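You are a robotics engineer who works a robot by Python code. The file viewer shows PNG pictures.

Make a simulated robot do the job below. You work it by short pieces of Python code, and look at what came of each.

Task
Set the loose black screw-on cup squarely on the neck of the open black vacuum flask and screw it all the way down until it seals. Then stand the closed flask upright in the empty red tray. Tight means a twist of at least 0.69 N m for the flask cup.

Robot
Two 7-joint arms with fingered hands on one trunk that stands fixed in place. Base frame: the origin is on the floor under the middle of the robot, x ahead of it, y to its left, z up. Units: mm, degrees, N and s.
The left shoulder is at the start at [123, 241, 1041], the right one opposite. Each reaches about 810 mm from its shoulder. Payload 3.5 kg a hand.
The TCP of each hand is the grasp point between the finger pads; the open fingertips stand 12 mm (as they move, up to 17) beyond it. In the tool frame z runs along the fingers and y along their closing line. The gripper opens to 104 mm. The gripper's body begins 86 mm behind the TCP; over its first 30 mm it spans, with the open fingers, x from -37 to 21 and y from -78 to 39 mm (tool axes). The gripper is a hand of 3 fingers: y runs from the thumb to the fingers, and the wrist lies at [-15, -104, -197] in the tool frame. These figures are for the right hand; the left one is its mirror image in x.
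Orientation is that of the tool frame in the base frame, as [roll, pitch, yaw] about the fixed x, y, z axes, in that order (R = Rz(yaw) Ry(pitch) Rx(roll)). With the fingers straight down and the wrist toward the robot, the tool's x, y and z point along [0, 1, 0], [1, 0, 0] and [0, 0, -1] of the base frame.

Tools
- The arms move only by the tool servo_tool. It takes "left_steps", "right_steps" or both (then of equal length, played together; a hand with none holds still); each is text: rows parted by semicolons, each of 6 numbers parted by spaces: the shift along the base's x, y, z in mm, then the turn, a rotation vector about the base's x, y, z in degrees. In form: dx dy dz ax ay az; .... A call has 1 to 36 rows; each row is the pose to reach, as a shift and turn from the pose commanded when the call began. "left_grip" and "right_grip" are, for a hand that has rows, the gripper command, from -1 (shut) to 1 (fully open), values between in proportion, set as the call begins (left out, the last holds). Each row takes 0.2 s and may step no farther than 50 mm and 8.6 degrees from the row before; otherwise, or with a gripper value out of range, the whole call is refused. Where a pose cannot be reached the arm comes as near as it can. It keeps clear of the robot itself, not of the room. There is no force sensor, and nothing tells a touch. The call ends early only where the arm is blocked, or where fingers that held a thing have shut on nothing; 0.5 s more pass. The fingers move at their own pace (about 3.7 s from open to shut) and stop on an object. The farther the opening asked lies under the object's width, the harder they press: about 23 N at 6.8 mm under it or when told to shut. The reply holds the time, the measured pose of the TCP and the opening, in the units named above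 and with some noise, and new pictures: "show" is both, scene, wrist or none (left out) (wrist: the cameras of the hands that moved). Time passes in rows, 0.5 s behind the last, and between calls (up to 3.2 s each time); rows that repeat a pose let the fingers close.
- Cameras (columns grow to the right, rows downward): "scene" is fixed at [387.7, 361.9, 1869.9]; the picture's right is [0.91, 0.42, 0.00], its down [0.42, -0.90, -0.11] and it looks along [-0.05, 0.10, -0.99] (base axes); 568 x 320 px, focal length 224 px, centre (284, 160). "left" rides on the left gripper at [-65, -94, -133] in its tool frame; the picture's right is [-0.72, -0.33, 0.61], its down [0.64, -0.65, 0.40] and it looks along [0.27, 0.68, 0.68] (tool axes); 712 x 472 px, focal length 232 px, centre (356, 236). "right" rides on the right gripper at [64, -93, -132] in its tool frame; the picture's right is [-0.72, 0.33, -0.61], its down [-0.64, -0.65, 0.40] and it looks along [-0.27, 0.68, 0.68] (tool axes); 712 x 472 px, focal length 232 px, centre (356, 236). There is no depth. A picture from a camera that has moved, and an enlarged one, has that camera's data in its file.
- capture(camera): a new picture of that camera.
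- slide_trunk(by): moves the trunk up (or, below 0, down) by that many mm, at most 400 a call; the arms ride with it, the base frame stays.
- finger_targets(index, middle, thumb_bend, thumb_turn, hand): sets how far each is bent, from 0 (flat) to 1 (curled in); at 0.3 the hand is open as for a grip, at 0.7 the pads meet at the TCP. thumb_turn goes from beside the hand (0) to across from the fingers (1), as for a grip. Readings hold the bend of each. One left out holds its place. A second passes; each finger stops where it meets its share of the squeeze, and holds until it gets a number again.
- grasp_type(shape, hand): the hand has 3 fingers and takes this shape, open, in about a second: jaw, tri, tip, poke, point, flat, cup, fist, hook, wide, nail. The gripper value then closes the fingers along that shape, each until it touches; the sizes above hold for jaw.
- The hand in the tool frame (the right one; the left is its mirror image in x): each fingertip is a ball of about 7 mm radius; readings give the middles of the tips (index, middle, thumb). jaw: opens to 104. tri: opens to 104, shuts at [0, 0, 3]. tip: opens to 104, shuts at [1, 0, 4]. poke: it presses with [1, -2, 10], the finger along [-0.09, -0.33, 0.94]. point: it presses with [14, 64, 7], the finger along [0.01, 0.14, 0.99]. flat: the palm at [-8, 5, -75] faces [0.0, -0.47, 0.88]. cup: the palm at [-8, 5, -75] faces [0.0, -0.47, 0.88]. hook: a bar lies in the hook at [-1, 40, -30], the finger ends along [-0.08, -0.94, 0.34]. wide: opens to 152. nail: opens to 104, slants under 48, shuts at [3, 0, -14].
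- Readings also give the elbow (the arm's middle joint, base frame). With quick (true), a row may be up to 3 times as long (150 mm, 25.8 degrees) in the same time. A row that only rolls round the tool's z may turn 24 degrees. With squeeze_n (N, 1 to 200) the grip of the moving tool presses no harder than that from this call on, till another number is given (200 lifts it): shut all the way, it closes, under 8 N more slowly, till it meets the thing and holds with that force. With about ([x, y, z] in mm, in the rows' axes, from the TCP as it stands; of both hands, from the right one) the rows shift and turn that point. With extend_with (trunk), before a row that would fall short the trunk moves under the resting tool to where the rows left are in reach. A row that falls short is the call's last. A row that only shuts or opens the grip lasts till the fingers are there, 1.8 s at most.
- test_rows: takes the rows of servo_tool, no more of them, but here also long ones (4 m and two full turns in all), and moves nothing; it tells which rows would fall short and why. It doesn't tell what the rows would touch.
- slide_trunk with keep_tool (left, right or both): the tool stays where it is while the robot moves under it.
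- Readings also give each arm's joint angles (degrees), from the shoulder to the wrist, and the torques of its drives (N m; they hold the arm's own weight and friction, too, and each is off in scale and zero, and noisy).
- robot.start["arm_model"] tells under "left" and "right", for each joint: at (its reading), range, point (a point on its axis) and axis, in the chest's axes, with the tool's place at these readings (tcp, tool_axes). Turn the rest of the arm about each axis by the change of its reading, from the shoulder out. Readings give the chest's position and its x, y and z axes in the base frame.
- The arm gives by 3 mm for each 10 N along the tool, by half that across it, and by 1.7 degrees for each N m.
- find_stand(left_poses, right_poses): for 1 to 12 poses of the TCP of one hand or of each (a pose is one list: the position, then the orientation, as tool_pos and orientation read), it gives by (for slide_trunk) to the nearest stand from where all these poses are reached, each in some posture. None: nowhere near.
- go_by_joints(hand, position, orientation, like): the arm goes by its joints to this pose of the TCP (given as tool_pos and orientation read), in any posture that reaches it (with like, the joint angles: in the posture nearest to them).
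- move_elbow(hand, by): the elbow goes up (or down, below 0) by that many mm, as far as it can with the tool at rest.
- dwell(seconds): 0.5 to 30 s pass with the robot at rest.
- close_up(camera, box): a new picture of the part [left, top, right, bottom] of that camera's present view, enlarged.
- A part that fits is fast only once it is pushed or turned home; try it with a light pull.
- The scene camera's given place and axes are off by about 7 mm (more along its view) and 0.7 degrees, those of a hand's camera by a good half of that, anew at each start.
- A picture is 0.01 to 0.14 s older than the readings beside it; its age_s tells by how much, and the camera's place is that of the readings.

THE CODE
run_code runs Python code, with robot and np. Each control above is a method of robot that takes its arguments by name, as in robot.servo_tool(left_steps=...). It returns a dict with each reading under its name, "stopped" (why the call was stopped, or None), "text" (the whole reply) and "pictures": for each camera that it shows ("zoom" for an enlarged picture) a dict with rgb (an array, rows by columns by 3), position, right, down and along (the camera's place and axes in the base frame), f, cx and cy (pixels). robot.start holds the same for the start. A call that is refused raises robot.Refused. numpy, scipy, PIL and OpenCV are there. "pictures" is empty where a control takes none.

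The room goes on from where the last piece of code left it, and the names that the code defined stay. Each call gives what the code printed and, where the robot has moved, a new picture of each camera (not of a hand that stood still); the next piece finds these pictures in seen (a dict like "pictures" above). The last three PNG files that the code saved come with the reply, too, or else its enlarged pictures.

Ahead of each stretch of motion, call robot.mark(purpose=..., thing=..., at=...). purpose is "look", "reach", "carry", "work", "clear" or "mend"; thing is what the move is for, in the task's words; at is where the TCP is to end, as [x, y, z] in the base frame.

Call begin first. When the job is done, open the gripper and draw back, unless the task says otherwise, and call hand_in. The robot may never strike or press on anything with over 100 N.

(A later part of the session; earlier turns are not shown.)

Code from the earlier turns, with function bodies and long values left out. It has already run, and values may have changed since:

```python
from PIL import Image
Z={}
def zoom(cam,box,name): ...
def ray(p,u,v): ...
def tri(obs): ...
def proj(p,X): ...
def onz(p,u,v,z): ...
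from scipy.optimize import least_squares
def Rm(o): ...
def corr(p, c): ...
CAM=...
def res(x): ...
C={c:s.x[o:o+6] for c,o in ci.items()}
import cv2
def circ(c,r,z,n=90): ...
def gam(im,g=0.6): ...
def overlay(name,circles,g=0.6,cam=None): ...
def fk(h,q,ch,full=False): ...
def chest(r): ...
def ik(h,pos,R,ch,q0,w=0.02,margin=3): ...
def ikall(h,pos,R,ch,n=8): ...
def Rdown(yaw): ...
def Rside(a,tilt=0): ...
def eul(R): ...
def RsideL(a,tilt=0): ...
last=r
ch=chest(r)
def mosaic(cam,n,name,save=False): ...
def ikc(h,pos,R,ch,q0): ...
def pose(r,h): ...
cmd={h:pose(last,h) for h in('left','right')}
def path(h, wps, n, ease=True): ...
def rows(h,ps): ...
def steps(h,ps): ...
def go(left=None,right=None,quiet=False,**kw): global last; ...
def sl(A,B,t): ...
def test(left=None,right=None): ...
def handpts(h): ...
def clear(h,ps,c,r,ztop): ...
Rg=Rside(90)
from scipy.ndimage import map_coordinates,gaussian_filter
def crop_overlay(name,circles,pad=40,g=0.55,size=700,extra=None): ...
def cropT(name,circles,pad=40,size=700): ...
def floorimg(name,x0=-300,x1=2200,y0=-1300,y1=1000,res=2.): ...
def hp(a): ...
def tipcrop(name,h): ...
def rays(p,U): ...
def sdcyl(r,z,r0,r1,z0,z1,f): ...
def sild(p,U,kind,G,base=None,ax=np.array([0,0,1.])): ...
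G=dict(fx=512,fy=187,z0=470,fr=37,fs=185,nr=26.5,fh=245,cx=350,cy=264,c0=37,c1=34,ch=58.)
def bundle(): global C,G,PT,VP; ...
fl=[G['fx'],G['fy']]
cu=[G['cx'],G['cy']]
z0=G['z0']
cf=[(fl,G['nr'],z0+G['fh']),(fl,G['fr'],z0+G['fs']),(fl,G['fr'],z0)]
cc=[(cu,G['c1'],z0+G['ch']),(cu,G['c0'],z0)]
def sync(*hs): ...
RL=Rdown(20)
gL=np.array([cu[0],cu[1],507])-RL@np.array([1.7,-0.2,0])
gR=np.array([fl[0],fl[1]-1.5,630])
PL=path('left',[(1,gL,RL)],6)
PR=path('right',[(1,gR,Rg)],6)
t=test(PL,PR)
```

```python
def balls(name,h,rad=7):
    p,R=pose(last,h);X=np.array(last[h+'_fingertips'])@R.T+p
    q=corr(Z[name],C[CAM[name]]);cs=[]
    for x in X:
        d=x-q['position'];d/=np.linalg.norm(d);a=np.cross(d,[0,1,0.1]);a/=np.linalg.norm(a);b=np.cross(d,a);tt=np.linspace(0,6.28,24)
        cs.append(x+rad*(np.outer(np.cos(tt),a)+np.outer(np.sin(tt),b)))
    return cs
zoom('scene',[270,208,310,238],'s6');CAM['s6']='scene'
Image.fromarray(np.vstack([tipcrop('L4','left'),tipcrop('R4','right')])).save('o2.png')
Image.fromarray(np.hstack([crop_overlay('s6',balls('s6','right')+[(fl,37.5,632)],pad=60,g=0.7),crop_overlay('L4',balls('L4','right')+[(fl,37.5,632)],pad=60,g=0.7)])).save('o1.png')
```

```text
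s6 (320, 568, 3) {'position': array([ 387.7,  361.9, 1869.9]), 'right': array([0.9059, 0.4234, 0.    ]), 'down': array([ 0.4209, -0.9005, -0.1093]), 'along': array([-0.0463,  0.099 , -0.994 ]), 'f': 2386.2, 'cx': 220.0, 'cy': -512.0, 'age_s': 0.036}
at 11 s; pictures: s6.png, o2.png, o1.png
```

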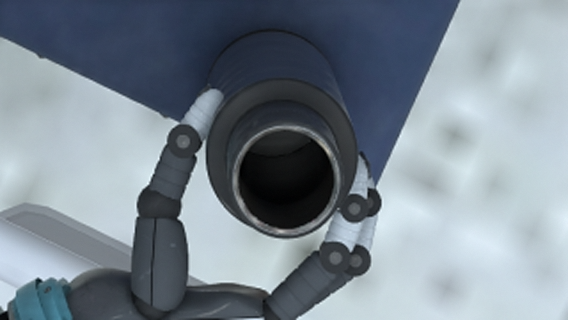

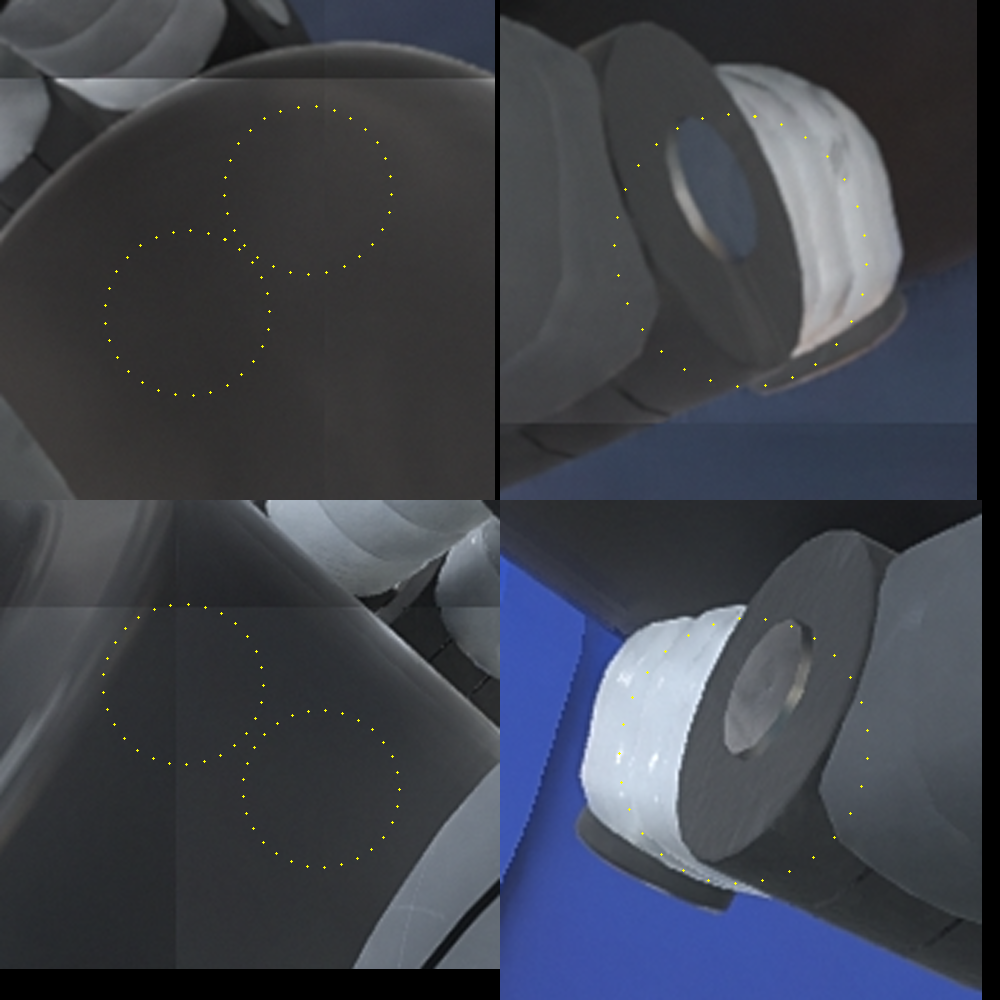

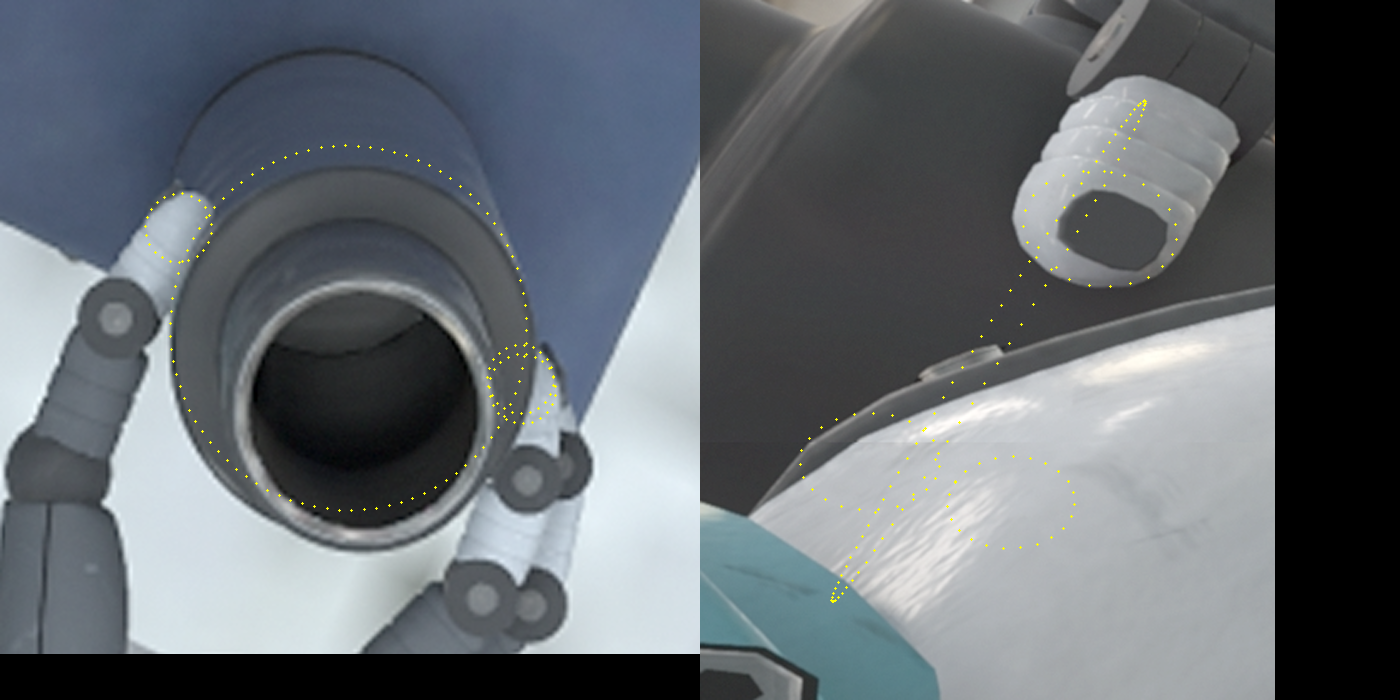

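```python
pL,RLm=pose(last,'left')
cupT=RLm.T@(np.array([cu[0],cu[1],pL[2]])-pL);print(cupT)
F=np.array([fl[0],fl[1],0.])
def over(yaw,z,off=None): 
    R=Rdown(yaw);return (F+[0,0,z]-R@(cupT if off is None else off),R)
for y0 in(20,50,80,100):
    P=[(np.array([365,258,600.]),Rdown(20)),(np.array([410,245,740.]),Rdown(20)),(np.array([450,222,778.]),Rdown(20+(y0-20)*.3)),over(y0,778),over(y0,705)]+[over(y0-k*20,703) for k in range(1,16)]
    print(y0,test(P)[:260])
qq=np.array(last['left_joint angles'])
for p,R in P[:3]+[over(80,778)]:
    print([(round(e,1),q.round().tolist()) for q,e in [ikc('left',p,R,ch,qq),ikc('left',p,R,ch,np.array([60,60,-50,130,60,-70,10.]))]])
```

```text
[ 0.83910723  1.46067176 -0.00764813]
20 left hand would fall short: row 11, 12, 13, 14, 15, 16, 17 (row 11: joint 1, 2 at its end (1 is at the shoulder); short by 2.0 mm and 6.0 degrees; another posture of the arm reaches the last pose; with extend_with the robot looks for a place from which the row
50 left hand would fall short: row 13, 14, 15, 16, 17, 18 (row 13: joint 1, 2 at its end (1 is at the shoulder); short by 2.0 mm and 16.0 degrees; another posture of the arm reaches the last pose; with extend_with the robot looks for a place from which the rows a
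80 left hand would fall short: row 14, 15, 16, 17, 18, 19, 20 (row 14: joint 1, 2 at its end (1 is at the shoulder); short by 2.0 mm and 6.0 degrees; another posture of the arm reaches the last pose; with extend_with the robot looks for a place from which the row
100 left hand would fall short: row 3, 4, 5, 6, 15, 16, 17, 18, 19, 20 (row 3: joint 4 at its end (1 is at the shoulder); short by 9.0 mm and 4.0 degrees; another posture of the arm reaches the last pose; with extend_with the robot looks for a place from which the
[(np.float64(0.0), [-47.0, 85.0, 35.0, 139.0, 80.0, -35.0, -32.0]), (np.float64(0.0), [49.0, 93.0, -64.0, 139.0, 80.0, -28.0, -30.0])]
[(np.float64(0.0), [-33.0, 88.0, 58.0, 142.0, 104.0, -56.0, -24.0]), (np.float64(0.0), [69.0, 92.0, -45.0, 142.0, 105.0, -54.0, -25.0])]
[(np.float64(0.8), [-24.0, 98.0, 57.0, 144.0, 89.0, -55.0, 18.0]), (np.float64(0.8), [71.0, 79.0, -34.0, 144.0, 86.0, -69.0, 17.0])]
[(np.float64(0.0), [-29.0, 123.0, 60.0, 142.0, 65.0, -66.0, 81.0]), (np.float64(0.0), [86.0, 53.0, -49.0, 142.0, 57.0, -100.0, 63.0])]
at 11 s; pictures: scene
```

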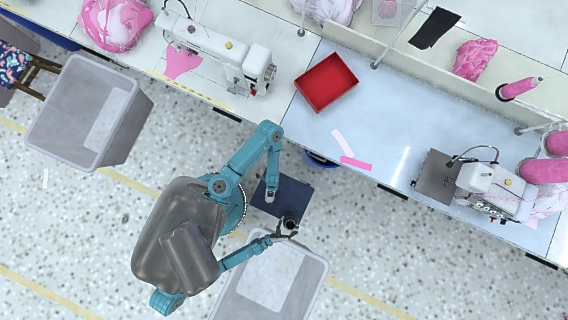

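```python
def cupclear(p,R):
    X=np.vstack([circ([0.8,1.5],37.5,40,24),circ([0.8,1.5],35,-22,24),handpts('left')])@R.T+p
    r_=np.linalg.norm(X[:,:2]-fl,axis=1)
    return min(np.hypot(np.maximum(r_-28,0),np.maximum(X[:,2]-721,0)).min(),np.hypot(np.maximum(r_-38,0),np.maximum(X[:,2]-660,0)).min())
for A in([375,256,640],[400,248,720],[420,242,775]):
    qa,e=ikc('left',np.array(A),Rdown(20),ch,qq)
    print(A,test([(np.array([355,260,560.]),Rdown(20)),(np.array(A,float),Rdown(20))])[:80],qa.round(),e)
    for y0 in(50,80):
        qb,e=ikc('left',*over(y0,785),ch,np.array([80,60,-45,140,60,-90,50.]))
        print('  ',y0,qb.round(),round(e,1))
        for s_ in np.linspace(0,1,9):
            p,R=fk('left',qa+(qb-qa)*s_,ch);print('      ',p.round(),round(np.degrees(np.arccos(-R[2,2]))) if R[2,2]>-1 else 0,round(cupclear(p,R)))
```

```text
[375, 256, 640] every row is in reach [-44.  82.  43. 142.  86. -43. -32.] 0.005692324583736441
   50 [ 83.  60. -43. 135.  75. -81.  27.] 0.0
       [375. 256. 640.] 0 54
       [391. 262. 650.] 1 34
       [407. 261. 661.] 3 14
       [425. 253. 674.] 4 2
       [443. 241. 690.] 6 0
       [461. 226. 709.] 7 0
       [478. 210. 731.] 6 0
       [494. 196. 757.] 4 0
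       [509. 187. 785.] 0 26
   80 [ 91.  54. -53. 142.  60. -98.  64.] 0.0
       [375. 256. 640.] 0 54
       [383. 263. 647.] 4 40
       [394. 261. 655.] 7 26
       [408. 250. 665.] 10 8
       [426. 235. 679.] 12 0
       [446. 218. 698.] 12 0
       [466. 202. 722.] 10 0
       [488. 191. 750.] 6 0
       [509. 186. 785.] 0 26
[400, 248, 720] every row is in reach [-35.  85.  56. 143. 100. -55. -26.] 0.004906110973302233
   50 [ 83.  60. -43. 135.  75. -81.  27.] 0.0
       [400. 248. 720.] 0 39
       [410. 260. 722.] 1 24
       [421. 264. 725.] 2 14
       [434. 260. 729.] 4 4
       [448. 250. 734.] 5 3
       [463. 235. 743.] 6 0
       [479. 217. 754.] 6 0
       [494. 201. 768.] 4 6
       [509. 187. 785.] 0 26
   80 [ 91.  54. -53. 142.  60. -98.  64.] 0.0
       [400. 248. 720.] 0 39
       [403. 263. 718.] 4 30
       [409. 267. 717.] 7 27
       [419. 261. 717.] 9 19
       [433. 248. 721.] 11 1
       [449. 230. 729.] 11 0
       [468. 212. 742.] 10 0
       [488. 196. 761.] 6 0
       [509. 186. 785.] 0 26
[420, 242, 775] every row is in reach [-29.  91.  62. 139. 110. -60. -22.] 0.004136443960278482
   50 [ 83.  60. -43. 135.  75. -81.  27.] 0.0
       [420. 242. 775.] 0 42
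       [427. 262. 772.] 1 40
       [435. 272. 769.] 2 37
       [444. 273. 765.] 3 35
       [455. 264. 763.] 5 28
       [468. 248. 764.] 6 9
       [482. 228. 768.] 6 6
       [495. 206. 775.] 4 13
       [509. 187. 785.] 0 26
   80 [ 91.  54. -53. 142.  60. -98.  64.] 0.0
       [420. 242. 775.] 0 42
       [421. 266. 767.] 4 34
       [423. 277. 758.] 7 33
       [429. 276. 751.] 9 24
       [440. 264. 747.] 11 9
       [455. 246. 748.] 11 9
       [472. 224. 754.] 10 0
       [490. 202. 767.] 6 2
       [509. 186. 785.] 0 26
at 11 s; pictures: scene
```

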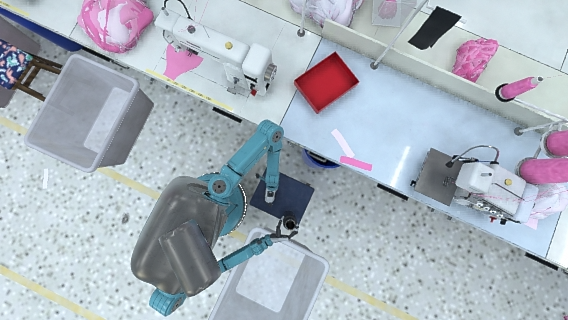

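```python
A=np.array([353,263,570.]);B=np.array([420,255,785.])
robot.mark(purpose='carry',thing='black screw-on cup',at=[510,186,705])
r=go(path('left',[(1,A,Rdown(20))],4))
qa=np.array(r['left_joint angles'])
qb,e=ikc('left',B,Rdown(20),ch,np.array([65,82,-30,140,108,-62,-24.]));print(qb.round(),e)
cl=[]
for s_ in np.linspace(0,1,11):
    p,R=fk('left',qa+(qb-qa)*s_,ch);cl.append(cupclear(p,R));print('      ',p.round(),round(cl[-1]))
if min(cl)>28 and r['left_gripper_width']>55:
    r=robot.go_by_joints(hand='left',position=list(B),orientation=[180,0,20],like=[float(v) for v in qb]);last=r;print(r['text']);sync('left')
```

```text
t: 12.5
left_tool_pos: [351.9, 263.3, 568.6]
left_orientation: [179.8, -0.1, 20.1]
left_gripper_width: 63.5
left_shape: jaw
left_bend: [0.44, 0.44, 0.47, 0.99]
left_fingertips: [[-5.3, 41.3, 3.8], [11.6, 39.8, 3.6], [0.0, -40.0, 2.8]]
left_joint angles: [-18.6, 105.8, -11.7, 136.8, 54.5, -8.3, -5.5]
left_joint torques: [4.7, 6.61, 3.97, 3.04, 0.07, 0.64, -0.06]
left_elbow: [241.5, 533.9, 975.8]
right_tool_pos: [511.6, 186.6, 630.0]
right_orientation: [-71.4, -89.6, -18.2]
right_gripper_width: 62.1
right_shape: jaw
right_bend: [0.46, 0.45, 0.48, 0.99]
right_fingertips: [[5.4, 37.5, 4.3], [-10.8, 38.5, 3.7], [0.0, -41.5, 3.4]]
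right_joint angles: [34.6, 2.6, -53.8, 86.2, -158.4, 0.0, -101.6]
right_joint torques: [5.43, -5.54, 0.95, 7.43, -0.1, -1.12, -0.03]
right_elbow: [237.1, -229.8, 643.6]
left joints allow a turn about the tool's z of: [180.0, -10.0]
trunk travel left (down, up): [-41.0, 713.0]
chest position: [149.9, -0.1, 946.8]
chest axes: [[0.9085, 0.0, -0.418], [0.0, 1.0, -0.0001], [0.418, 0.0001, 0.9085]]
left err [-1.1  0.3 -1.4] [-0.15 -0.16  0.1 ] w 63.5
right err [0.7 1.6 0. ] [0.13 0.38 0.4 ] w 62.1
[ 65.  92. -31. 138. 114. -62. -26.] 0.00297894619986158
       [352. 264. 570.] 78
       [377. 275. 584.] 52
       [398. 284. 601.] 35
       [414. 289. 620.] 25
       [427. 291. 640.] 20
       [435. 290. 662.] 17
       [439. 285. 685.] 16
       [440. 279. 709.] 14
       [437. 271. 734.] 8
       [430. 263. 760.] 28
       [420. 255. 785.] 52
at 13 s; pictures: scene, left
```

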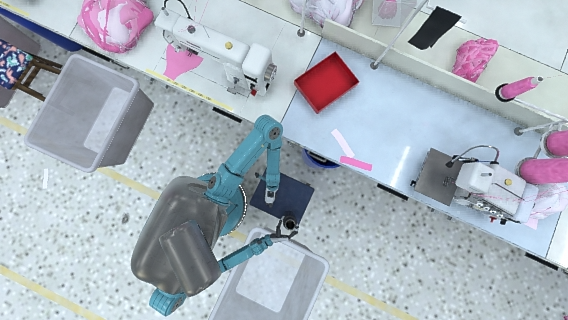

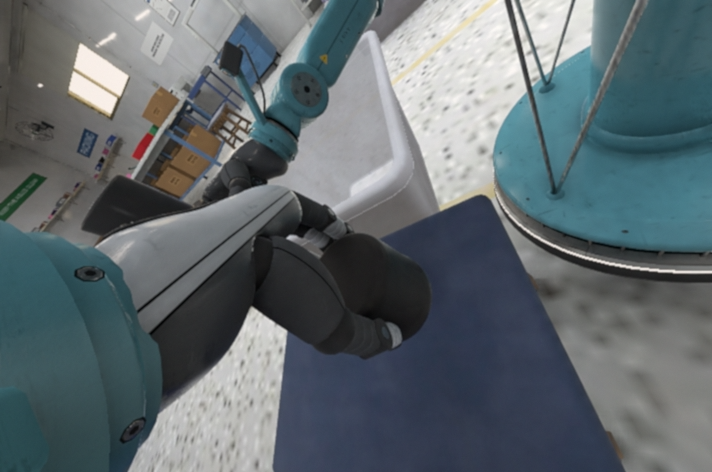

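```python
for y0 in(50,70,80,90):
    P=[(np.array([385,262,660.]),Rdown(15)),(np.array([415,255,765.]),Rdown(15)),(np.array([455,228,780.]),Rdown(20+(y0-20)*.2)),over(y0,778),over(y0,705)]+[over(y0-k*20,703) for k in range(1,16)]
    print(y0,test(P)[:200])
qa=np.array(last['left_joint angles'])
for B,yw in(([400,275,790],10),([390,270,790],5),([410,285,790],15)):
    B=np.array(B,float)
    qb,e=ikc('left',B,Rdown(yw),ch,np.array([65,82,-30,140,108,-62,-24.]))
    print(B,qb.round(),round(e,1),[round(cupclear(*fk('left',qa+(qb-qa)*s_,ch))) for s_ in np.linspace(0,1,11)])
```

```text
50 every row is in reach
70 every row is in reach
80 every row is in reach
90 left hand would fall short: row 4 (row 4: joint 4 at its end (1 is at the shoulder); short by 33.0 mm and 28.0 degrees; another posture of the arm reaches the last pose; with extend_with the robot loo
[400. 275. 790.] [ 69.  97. -36. 136. 125. -64. -44.] 0.0 [78, 55, 42, 36, 34, 37, 33, 36, 36, 48, 78]
[390. 270. 790.] [ 69.  97. -35. 136. 126. -66. -48.] 0.0 [78, 56, 43, 37, 34, 36, 32, 37, 40, 56, 85]
[410. 285. 790.] [ 70.  99. -37. 134. 124. -62. -42.] 0.0 [78, 55, 42, 37, 37, 42, 40, 41, 39, 46, 72]
at 13 s; pictures: scene
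```

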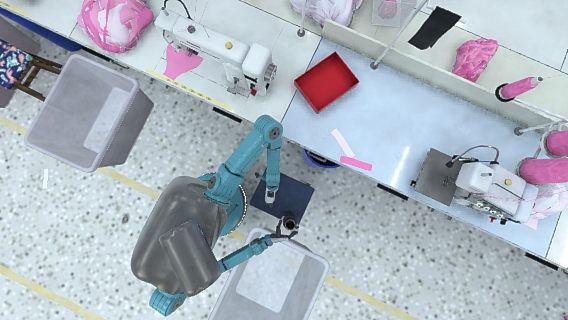

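```python
cmd['left']=(cmd['left'][0]+[-0.5,0.5,-0.9],cmd['left'][1])
y0=72
PL=path('left',[(0.3,[385,262,670],Rdown(17)),(0.56,[420,250,768],Rdown(20)),(0.73,[462,222,783],Rdown(33)),(1,*over(y0,774))],18)
t=test(PL+[over(y0,705)]+[over(y0-k*20,703) for k in range(1,16)]);cl=[round(cupclear(*p)) for p in PL]
print(t[:300],steps('left',PL),cl)
if t.startswith('every') and min(cl)>=12 and steps('left',PL)[1]<8.6:
    r=go(PL)
```

```text
every row is in reach (np.float64(32.1), np.float64(8.5)) [74, 71, 66, 61, 55, 48, 47, 40, 37, 41, 28, 22, 22, 22, 20, 18, 16, 16]
t: 18.1
left_tool_pos: [508.5, 184.8, 774.3]
left_orientation: [179.9, 0.0, 72.3]
left_gripper_width: 63.1
left_shape: jaw
left_bend: [0.44, 0.44, 0.47, 0.99]
left_fingertips: [[-5.3, 41.3, 3.8], [11.2, 40.4, 3.8], [0.0, -40.0, 2.8]]
left_joint angles: [79.7, 53.1, -42.1, 141.3, 58.8, -96.7, 52.3]
left_joint torques: [9.94, 2.92, 5.12, 1.61, -0.58, 0.45, -0.06]
left_elbow: [342.8, 470.3, 844.1]
right_tool_pos: [511.5, 186.5, 630.3]
right_orientation: [-42.7, -89.6, -47.0]
right_gripper_width: 62.4
right_shape: jaw
right_bend: [0.46, 0.45, 0.48, 0.99]
right_fingertips: [[5.1, 38.5, 3.7], [-10.8, 38.5, 3.7], [0.0, -41.5, 3.4]]
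right_joint angles: [34.7, 2.6, -53.9, 85.9, -158.4, -0.3, -101.5]
right_joint torques: [5.89, -4.15, 0.38, 6.88, -0.01, -0.94, -0.02]
right_elbow: [237.2, -230.6, 644.9]
left joints allow a turn about the tool's z of: [230.0, -140.0]
trunk travel left (down, up): [-41.0, 713.0]
chest position: [149.4, -0.2, 947.7]
chest axes: [[0.909, 0.0, -0.4167], [0.0, 1.0, 0.0], [0.4167, 0.0, 0.909]]
left err [-0.7 -1.4  0.3] [-0.03 -0.1   0.3 ] w 63.1
right err [0.6 1.5 0.3] [0.29 0.27 0.3 ] w 62.4
at 18 s; pictures: scene, left
```

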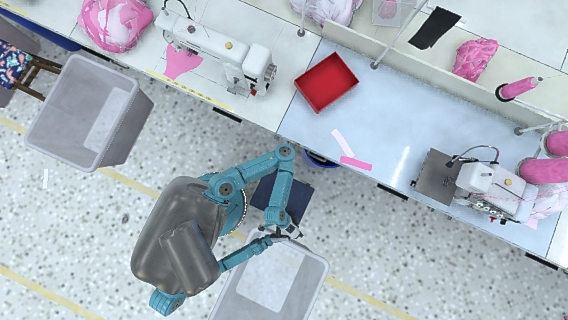

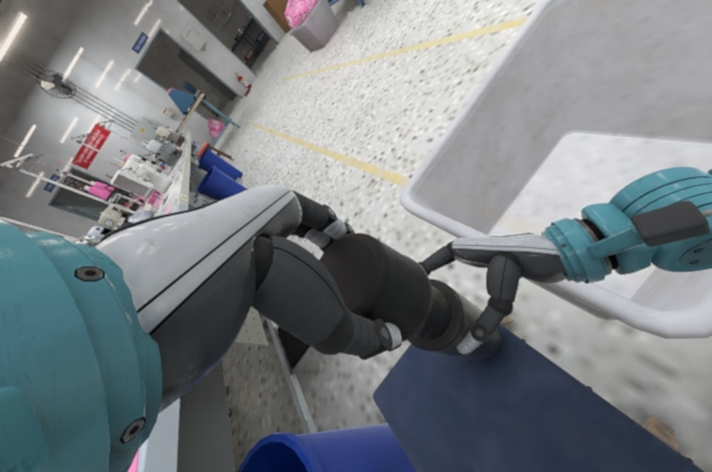

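```python
def big(cam,box,name):
    p=robot.close_up(camera=cam,box=box)['pictures']['zoom'];Z[name]=p;CAM[name]=cam;return p
mosaic('left',4,'L5');mosaic('right',4,'R5')
def cupcircles():
    p,R=pose(last,'left')
    return [circ(cupT,37.5,39.8)@R.T+p,circ(cupT,34.1,-22.4)@R.T+p]
Image.fromarray(np.hstack([crop_overlay('R5',cupcircles()+cf[:2],size=800),crop_overlay('L5',cupcircles()+cf[:2],size=800)])).save('o1.png')
tR=cropT('R5',cupcircles()+cf[:2],size=800);tL=cropT('L5',cupcircles()+cf[:2],size=800)
```

```text
at 18 s; pictures: o1.png
```

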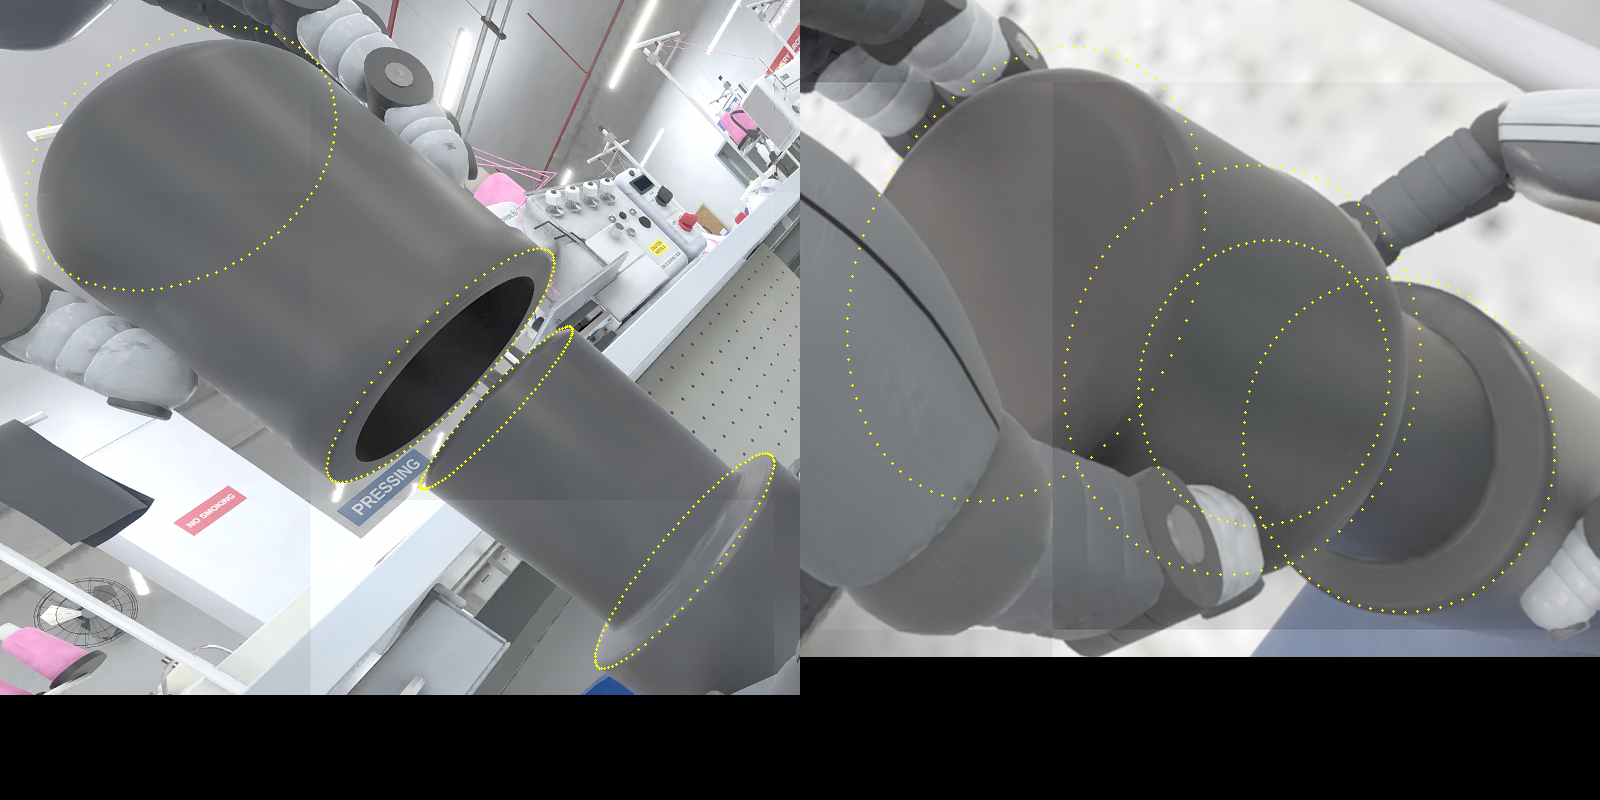

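```python
def K(n): return corr(Z[n],C[CAM[n]])
def refine(name,U,fn,w=5):
    U=np.array(U,float);im=cv2.GaussianBlur(gam(Z[name]['rgb'],0.7),(0,0),0.8).astype(float)
    N=np.c_[fn(U+[1,0])-fn(U-[1,0]),fn(U+[0,1])-fn(U-[0,1])];N/=np.linalg.norm(N,axis=1)[:,None];out=[]
    for u,n_ in zip(U,N):
        s_=np.arange(-w,w+.01,.25);tg=np.array([-n_[1],n_[0]])
        pr=np.mean([np.stack([map_coordinates(im[...,c],(u+k*tg+np.outer(s_,n_)-0.5).T[::-1],order=1) for c in range(3)],1) for k in(-2,-1,0,1,2)],0)
        g=gaussian_filter(np.linalg.norm(np.gradient(pr,axis=0),axis=1),2);out.append(u+n_*s_[g.argmax()])
    return np.array(out)
p,R=pose(last,'left');b0=p+R@np.array([cupT[0],cupT[1],39.8])
oc={'R5':tR([(215,39),(150,53),(80,110),(37,205),(50,262),(220,400),(260,429),(300,458),(265,45),(380,120),(490,209),(520,233)]),
    'L5':tL([(1080,68),(1140,88),(1200,124),(1260,159),(1320,196),(1392,268),(1407,350),(1392,450),(1350,520),(1290,563),(1000,88),(930,143),(895,185)],800)}
of={'R5':tR([(600,359),(640,394),(700,447),(450,506),(500,541),(580,598),(620,680),(785,470),(535,342),(440,446)]),
    'L5':tL([(1420,282),(1470,297),(1540,348),(1580,380),(1320,589),(1380,611),(1450,622),(1500,630)],800)}
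oc={n:refine(n,U,lambda V:sild(K(n),V,'c',G,b0)) for n,U in oc.items()}
of={n:refine(n,U,lambda V:sild(K(n),V,'f',G)) for n,U in of.items()}
a_,b_=tR([(345,265),(545,470)]).astype(int);g=cv2.GaussianBlur(cv2.cvtColor(Z['R5']['rgb'],cv2.COLOR_RGB2GRAY),(0,0),1)[a_[1]:b_[1],a_[0]:b_[0]]
cn=max(cv2.findContours((g<26).astype(np.uint8),cv2.RETR_EXTERNAL,cv2.CHAIN_APPROX_NONE)[0],key=len)[::12,0]+a_+0.5
def axv(a,b): v=np.array([a,b,1.]);return v/np.linalg.norm(v)
def rs(x,parts=False):
    g=dict(G);g.update(c0=x[5],c1=x[6],ch=x[7],nr=x[12],fr=x[13]);ax=axv(*x[3:5])
    r=[sild(K(n),U,'c',g,x[:3],ax) for n,U in oc.items()]+[sild(K(n),U,'f',g,x[9:12]) for n,U in of.items()]
    o,d=rays(K('R5'),cn);e1=np.cross(ax,[0,1,0]);e1/=np.linalg.norm(e1);e2=np.cross(ax,e1);tt=np.linspace(0,2*np.pi,1500)
    X=x[:3]+x[8]*(np.outer(np.cos(tt),e1)+np.outer(np.sin(tt),e2))-o
    dist=np.linalg.norm(np.cross(X[None],d[:,None]),axis=2).min(1);Pp=o+d*(((x[:3]-o)@ax)/(d@ax))[:,None]
    r.append(dist*np.sign(np.linalg.norm(Pp-x[:3],axis=1)-x[8]))
    return r if parts else np.concatenate(r)
s=least_squares(rs,np.r_[b0,0,0,37.5,34,62,30,fl,z0,27.5,37.5],loss='soft_l1',f_scale=0.4,x_scale=[1,1,1,.01,.01]+[1]*9)
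print(s.x.round(3));[print(a.round(1)) for a in rs(s.x,True)]
cb=s.x[:3];cax=axv(*s.x[3:5]);fb=s.x[9:12]
print('cup base in tool',R.T@(cb-p),'axis in tool',R.T@cax,'tilt',np.degrees(s.x[3:5]),'offset',cb[:2]-fb[:2])
```

```text
[510.808 187.532 734.584  -0.009   0.003  37.629  33.902  63.751  30.331 511.791 187.815 467.58   27.195  37.683]
[ 0.4  0.6  0.3  0.   0.8  0.4  0.2 -0.1  0.4  0.6  0.   0.9]
[-0.7 -0.3 -0.5 -0.8 -0.3 -0.2 -0.3  0.1  0.2  0.1 -1.1 -1.3 -0.7]
[ 0.1  0.1 -0.  -0.1  0.  -0.1  0.5  0.3  0.   0.1]
[-0.3 -0.1 -0.1  0.  -0.2  0.   0.6 -1.2]
[ 0.1  0.1 -0.1 -0.1 -0.  -0.   0.  -0.1  0.1 -0.  -0.   0.   0.  -0.1 -0.1  0.   0.   0.   0.1  0.   0.   0.1 -0.  -0.1 -0.1 -0.1 -0.1 -0.3 -0.3 -0.2 -0.2
 -0.1 -0.1 -0.1 -0.1 -0.1 -0.1 -0.1 -0.  -0.1 -0.1 -0.1 -0.   0.   0.   0.1  0.1  0.1  0.2  0.1  0.1  0.2  0.2  0.2  0.2  0.3  0.1]
cup base in tool [ 3.30457353  1.29923271 39.71785346] axis in tool [ 0.00017479 -0.00764399 -0.99997077] tilt [-0.50947574  0.17310757] offset [-0.98299831 -0.2826764 ]
at 18 s; pictures: none, as the robot has not moved
```

```python
p0,R0=cmd['left'];d=np.array([1.0,0.4,0])
cupT=np.array([2.9,1.1,0])
PL=[(p0+d+[0,0,-dz],R0) for dz in(4,9,14,19,26,34,42,49,55,59)]
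r=go(PL)
def look(tag):
    mosaic('right',4,'R'+tag);mosaic('left',4,'L'+tag)
    Image.fromarray(np.hstack([crop_overlay('R'+tag,cupcircles()+cf[1:2],size=800),crop_overlay('L'+tag,cupcircles()+cf[1:2],size=800)])).save('o1.png')
look('6')
```

```text
t: 20.5
left_tool_pos: [510.4, 185.5, 714.5]
left_orientation: [-179.9, -0.2, 72.3]
left_gripper_width: 63.1
left_shape: jaw
left_bend: [0.44, 0.44, 0.47, 0.99]
left_fingertips: [[-5.3, 41.3, 3.8], [11.2, 40.4, 3.8], [0.0, -40.0, 2.8]]
left_joint angles: [69.6, 55.3, -46.4, 141.1, 47.4, -88.3, 50.8]
left_joint torques: [8.64, 3.54, 5.46, 2.72, -0.61, 0.59, -0.04]
left_elbow: [315.7, 478.3, 818.6]
right_tool_pos: [511.5, 186.5, 630.3]
right_orientation: [-42.7, -89.6, -47.0]
right_gripper_width: 62.4
right_shape: jaw
right_bend: [0.46, 0.45, 0.48, 0.99]
right_fingertips: [[5.1, 38.5, 3.7], [-10.8, 38.5, 3.7], [0.0, -41.5, 3.4]]
right_joint angles: [34.7, 2.6, -53.9, 85.9, -158.4, -0.2, -101.5]
right_joint torques: [5.68, -4.51, 0.92, 5.99, -0.12, -0.89, -0.06]
right_elbow: [237.2, -230.6, 644.9]
left joints allow a turn about the tool's z of: [230.0, -100.0]
trunk travel left (down, up): [-41.0, 713.0]
chest position: [149.4, -0.2, 947.7]
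chest axes: [[0.909, 0.0, -0.4167], [0.0, 1.0, 0.0], [0.4167, 0.0, 0.909]]
left err [ 0.2 -1.1 -0.5] [0.22 0.03 0.3 ] w 63.1
right err [0.6 1.5 0.3] [0.29 0.27 0.3 ] w 62.4
at 20 s; pictures: scene, left, o1.png
```

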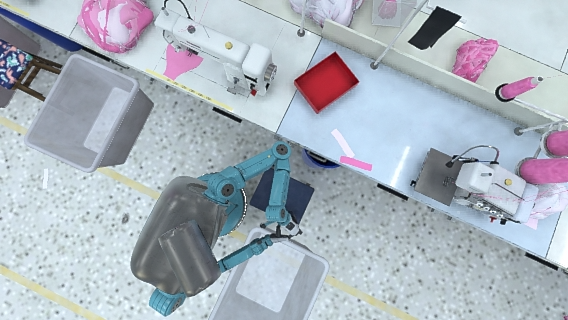

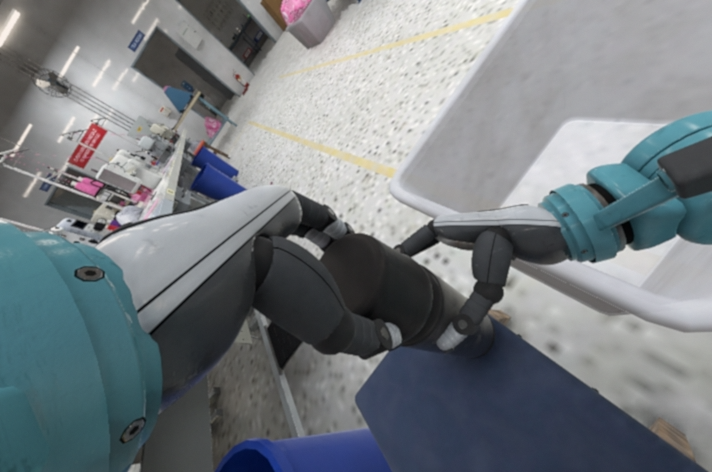

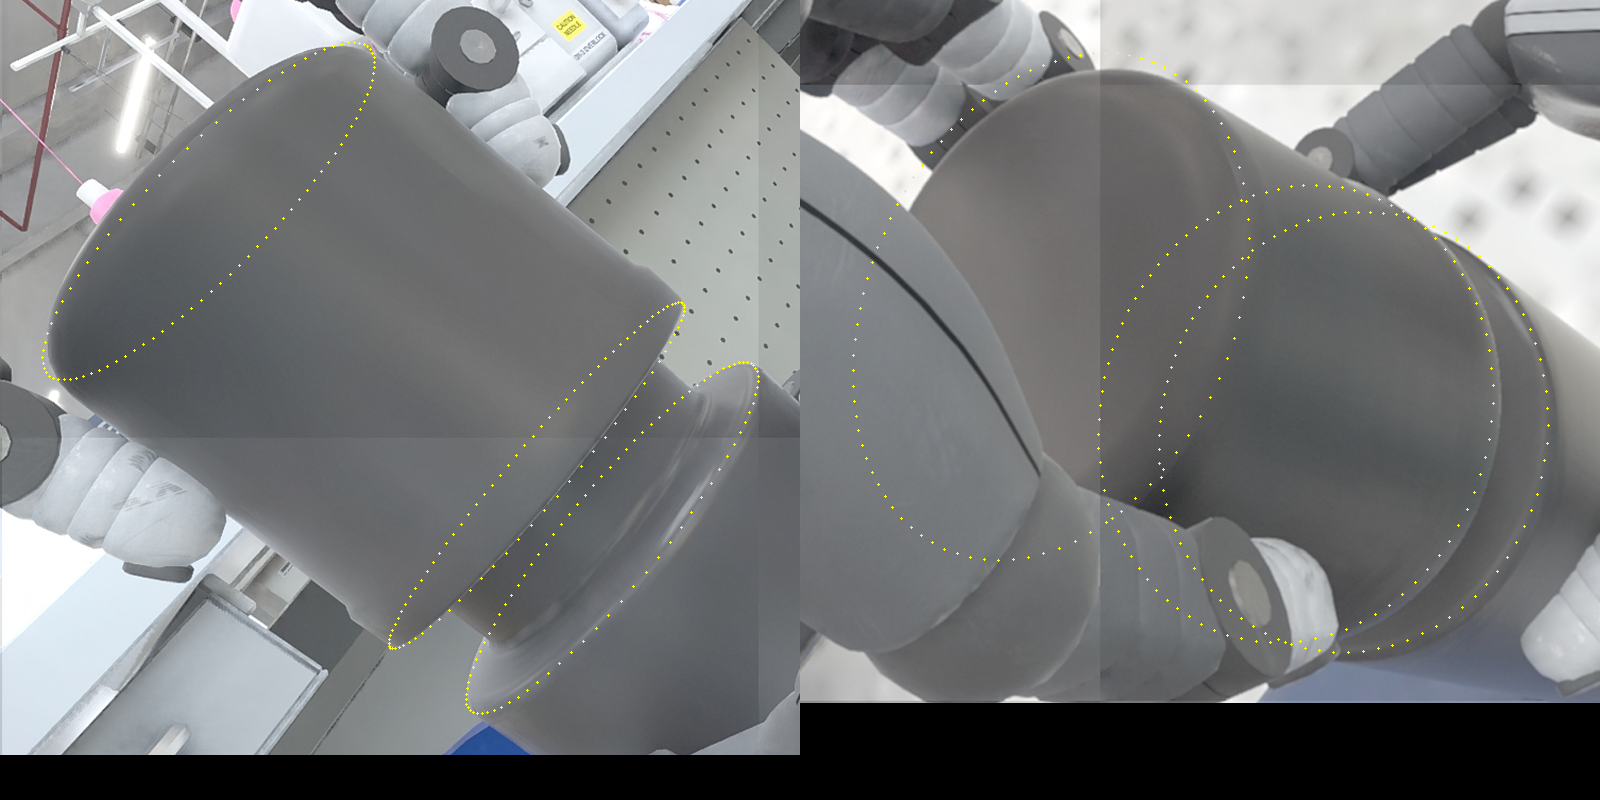

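```python
p0,R0=cmd['left']
r=go([(p0+[0,0,-dz],R0) for dz in(4,7.5,10.5,12.5)])
look('7')
```

```text
t: 21.4
left_tool_pos: [509.1, 185.9, 709.4]
left_orientation: [179.7, -0.1, 72.1]
left_gripper_width: 63.9
left_shape: jaw
left_bend: [0.44, 0.45, 0.47, 0.99]
left_fingertips: [[-5.6, 39.8, 4.3], [11.2, 40.4, 3.8], [-1.3, -39.7, 3.1]]
left_joint angles: [68.3, 55.5, -46.9, 140.9, 46.1, -87.1, 50.6]
left_joint torques: [5.82, 4.98, 2.98, 0.46, -0.26, -0.41, -0.24]
left_elbow: [311.8, 476.7, 817.9]
right_tool_pos: [511.4, 186.4, 630.3]
right_orientation: [-42.7, -89.6, -47.0]
right_gripper_width: 62.4
right_shape: jaw
right_bend: [0.46, 0.45, 0.48, 1.0]
right_fingertips: [[5.1, 38.5, 3.7], [-10.8, 38.5, 3.7], [0.1, -41.2, 2.7]]
right_joint angles: [34.8, 2.6, -54.0, 85.7, -158.4, -0.3, -101.5]
right_joint torques: [5.83, -5.05, 0.07, 6.47, -0.05, -1.12, -0.02]
right_elbow: [236.4, -229.7, 645.6]
left joints allow a turn about the tool's z of: [230.0, -100.0]
trunk travel left (down, up): [-41.0, 713.0]
chest position: [149.3, -0.4, 947.1]
chest axes: [[0.9095, 0.0001, -0.4158], [0.0, 1.0, 0.0003], [0.4158, -0.0003, 0.9095]]
left err [-1.1 -0.7  6.9] [ 0.   -0.32  0.1 ] w 63.9
right err [0.5 1.4 0.3] [0.29 0.27 0.3 ] w 62.4
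at 21 s; pictures: scene, left, o1.png
```

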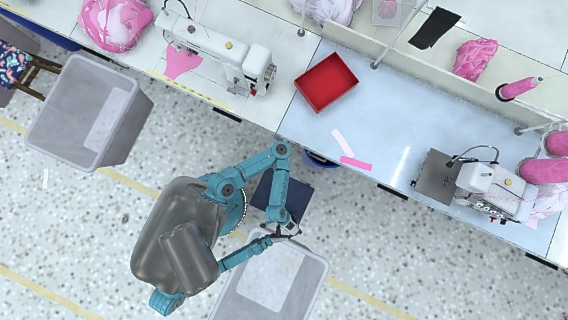

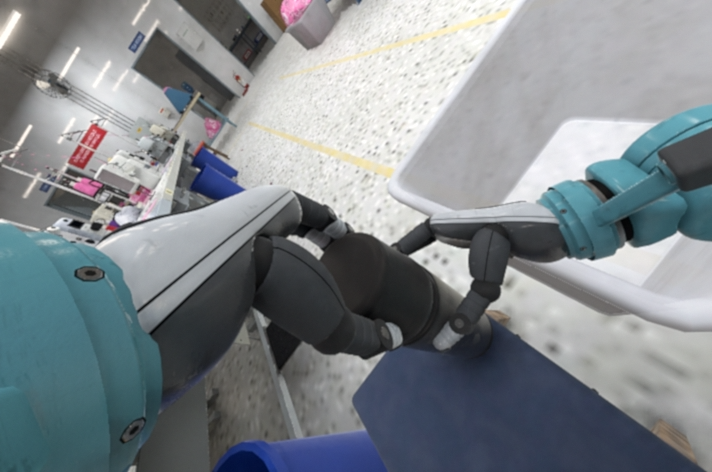

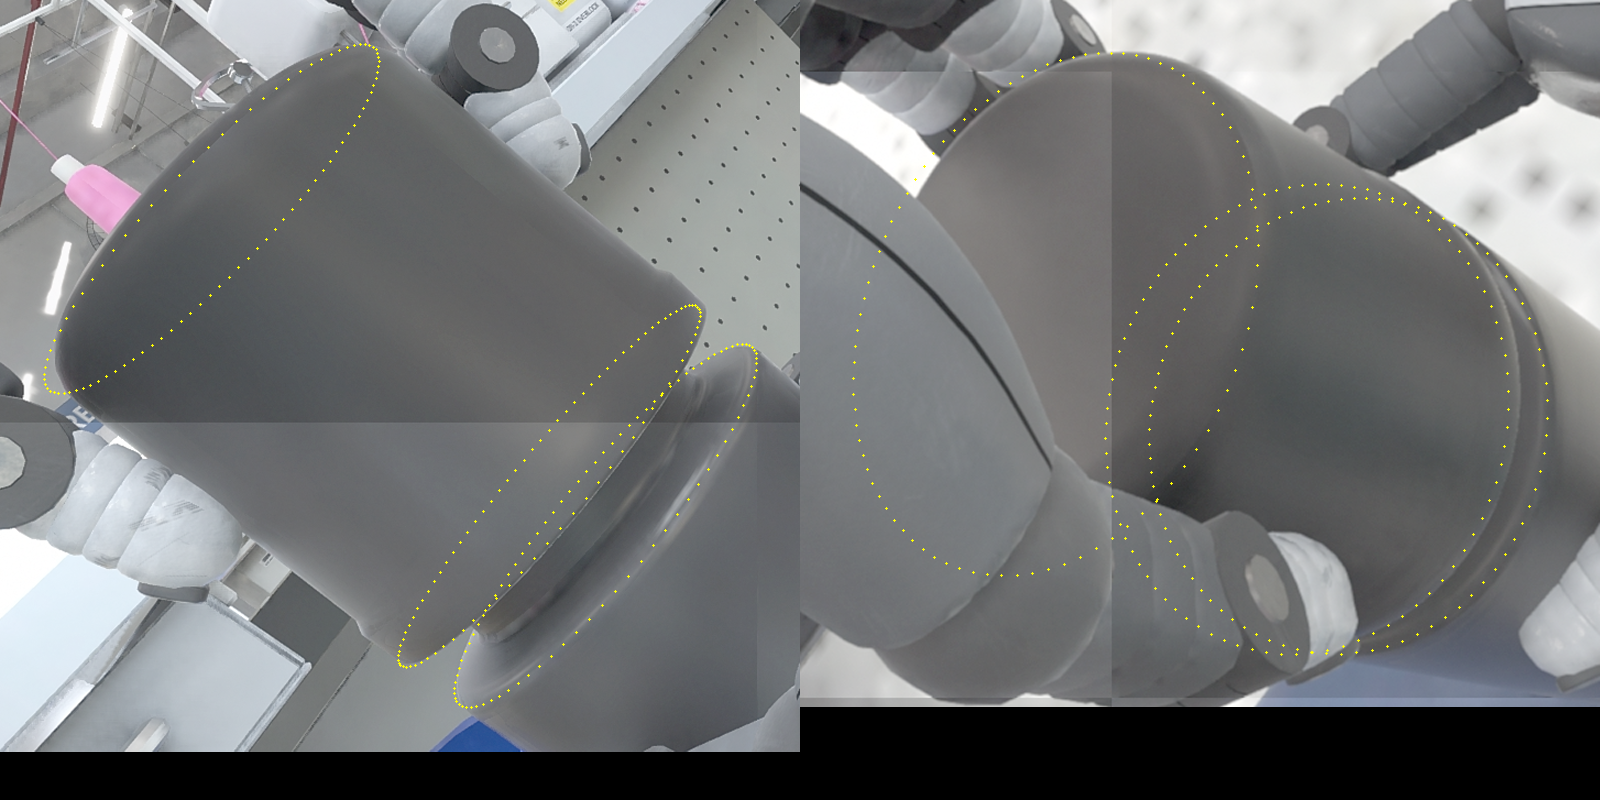

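```python
p0,R0=cmd['left'];AX=p0[:2]+np.array([2.3,1.3])+np.array([-0.4,0.1]);offT=R0.T@np.r_[2.3,1.3,0];print(AX,offT)
def at(yaw,z): 
    R=Rdown(yaw);return (np.r_[AX,z]-R@offT,R)
ys=72-np.cumsum([4,7]+[8.4]*23+[5.8])
PL=[at(y,705.5-2.5*(72-y)/210) for y in ys]
t=test(PL);print(t,ys[-1],steps('left',PL));print(test(PL[1::2]+[at(y,703) for y in range(-140,-260,-10)])[:200])
if t.startswith('every'):
    robot.mark(purpose='work',thing='black screw-on cup',at=[float(v) for v in PL[-1][0]])
    r=go(PL);look('8')
```

```text
[512.10736847 187.98769367] [1.94711256 1.78570789 0.        ]
left hand would fall short: row 23, 24, 25, 26 (row 23: joint 3, 7 at its end (1 is at the shoulder); short by 2.0 mm and 43.0 degrees; another posture of the arm reaches the last pose; with extend_with the robot looks for a place from which the rows are in reach) -138.00000000000009 (np.float64(3.0), np.float64(8.4))
left hand would fall short: row 12, 13, 14, 15, 16 (row 12: joint 3, 7 at its end (1 is at the shoulder); short by 2.0 mm and 35.0 degrees; another posture of the arm reaches the last pose; with exten
at 21 s; pictures: scene
```

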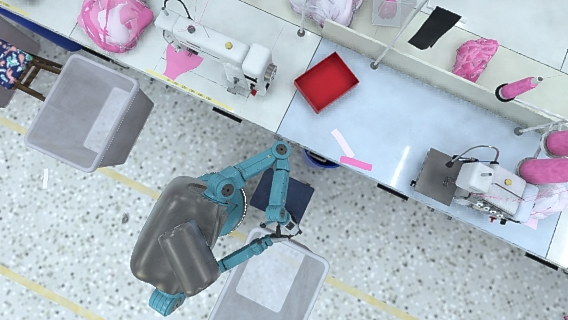

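```python
def stroke(y0,y1,z0_,z1_,step=8.4):
    n=int(np.ceil(abs(y1-y0)/step))+1
    w=np.ones(n);w[0]=w[-1]=0.5
    u=np.cumsum(w)/w.sum()
    return [at(y0+(y1-y0)*k,z0_+(z1_-z0_)*k) for k in u]
PL=stroke(72,-93,705.5,703.3)
t=test(PL);print(t,steps('left',PL))
if t.startswith('every'):
    robot.mark(purpose='work',thing='black screw-on cup',at=[float(v) for v in PL[-1][0]])
    r=go(PL);look('8')
```

```text
every row is in reach (np.float64(3.0), np.float64(8.3))
t: 26.0
left_tool_pos: [513.7, 188.0, 706.8]
left_orientation: [180.0, -0.4, -92.9]
left_gripper_width: 62.6
left_shape: jaw
left_bend: [0.44, 0.44, 0.48, 1.0]
left_fingertips: [[-4.4, 40.8, 3.8], [11.2, 40.9, 3.2], [-0.1, -40.1, 2.3]]
left_joint angles: [112.2, 33.2, -93.0, 88.4, 118.4, -107.4, -124.1]
left_joint torques: [12.08, 1.35, 4.22, 0.03, -0.97, -0.31, -0.12]
left_elbow: [434.5, 380.0, 927.6]
right_tool_pos: [511.2, 188.5, 629.7]
right_orientation: [-48.1, -89.3, -41.8]
right_gripper_width: 61.4
right_shape: jaw
right_bend: [0.46, 0.45, 0.48, 0.99]
right_fingertips: [[6.2, 39.3, 4.0], [-10.8, 38.5, 3.7], [0.1, -41.2, 2.7]]
right_joint angles: [34.6, 2.3, -53.7, 85.6, -158.5, -0.1, -101.6]
right_joint torques: [5.79, -3.69, -0.17, 7.36, -0.11, -1.35, -0.02]
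right_elbow: [237.3, -231.8, 646.6]
left joints allow a turn about the tool's z of: [60.0, -270.0]
trunk travel left (down, up): [-41.0, 713.0]
chest position: [149.3, -0.3, 947.3]
chest axes: [[0.9095, 0.0001, -0.4157], [0.0, 1.0, 0.0002], [0.4157, -0.0002, 0.9095]]
left err [-0.3 -1.8  3.5] [-0.4   0.02  0.1 ] w 62.6
right err [ 0.3  3.5 -0.3] [0.47 0.52 0.1 ] w 61.4
at 26 s; pictures: scene, left, o1.png
```

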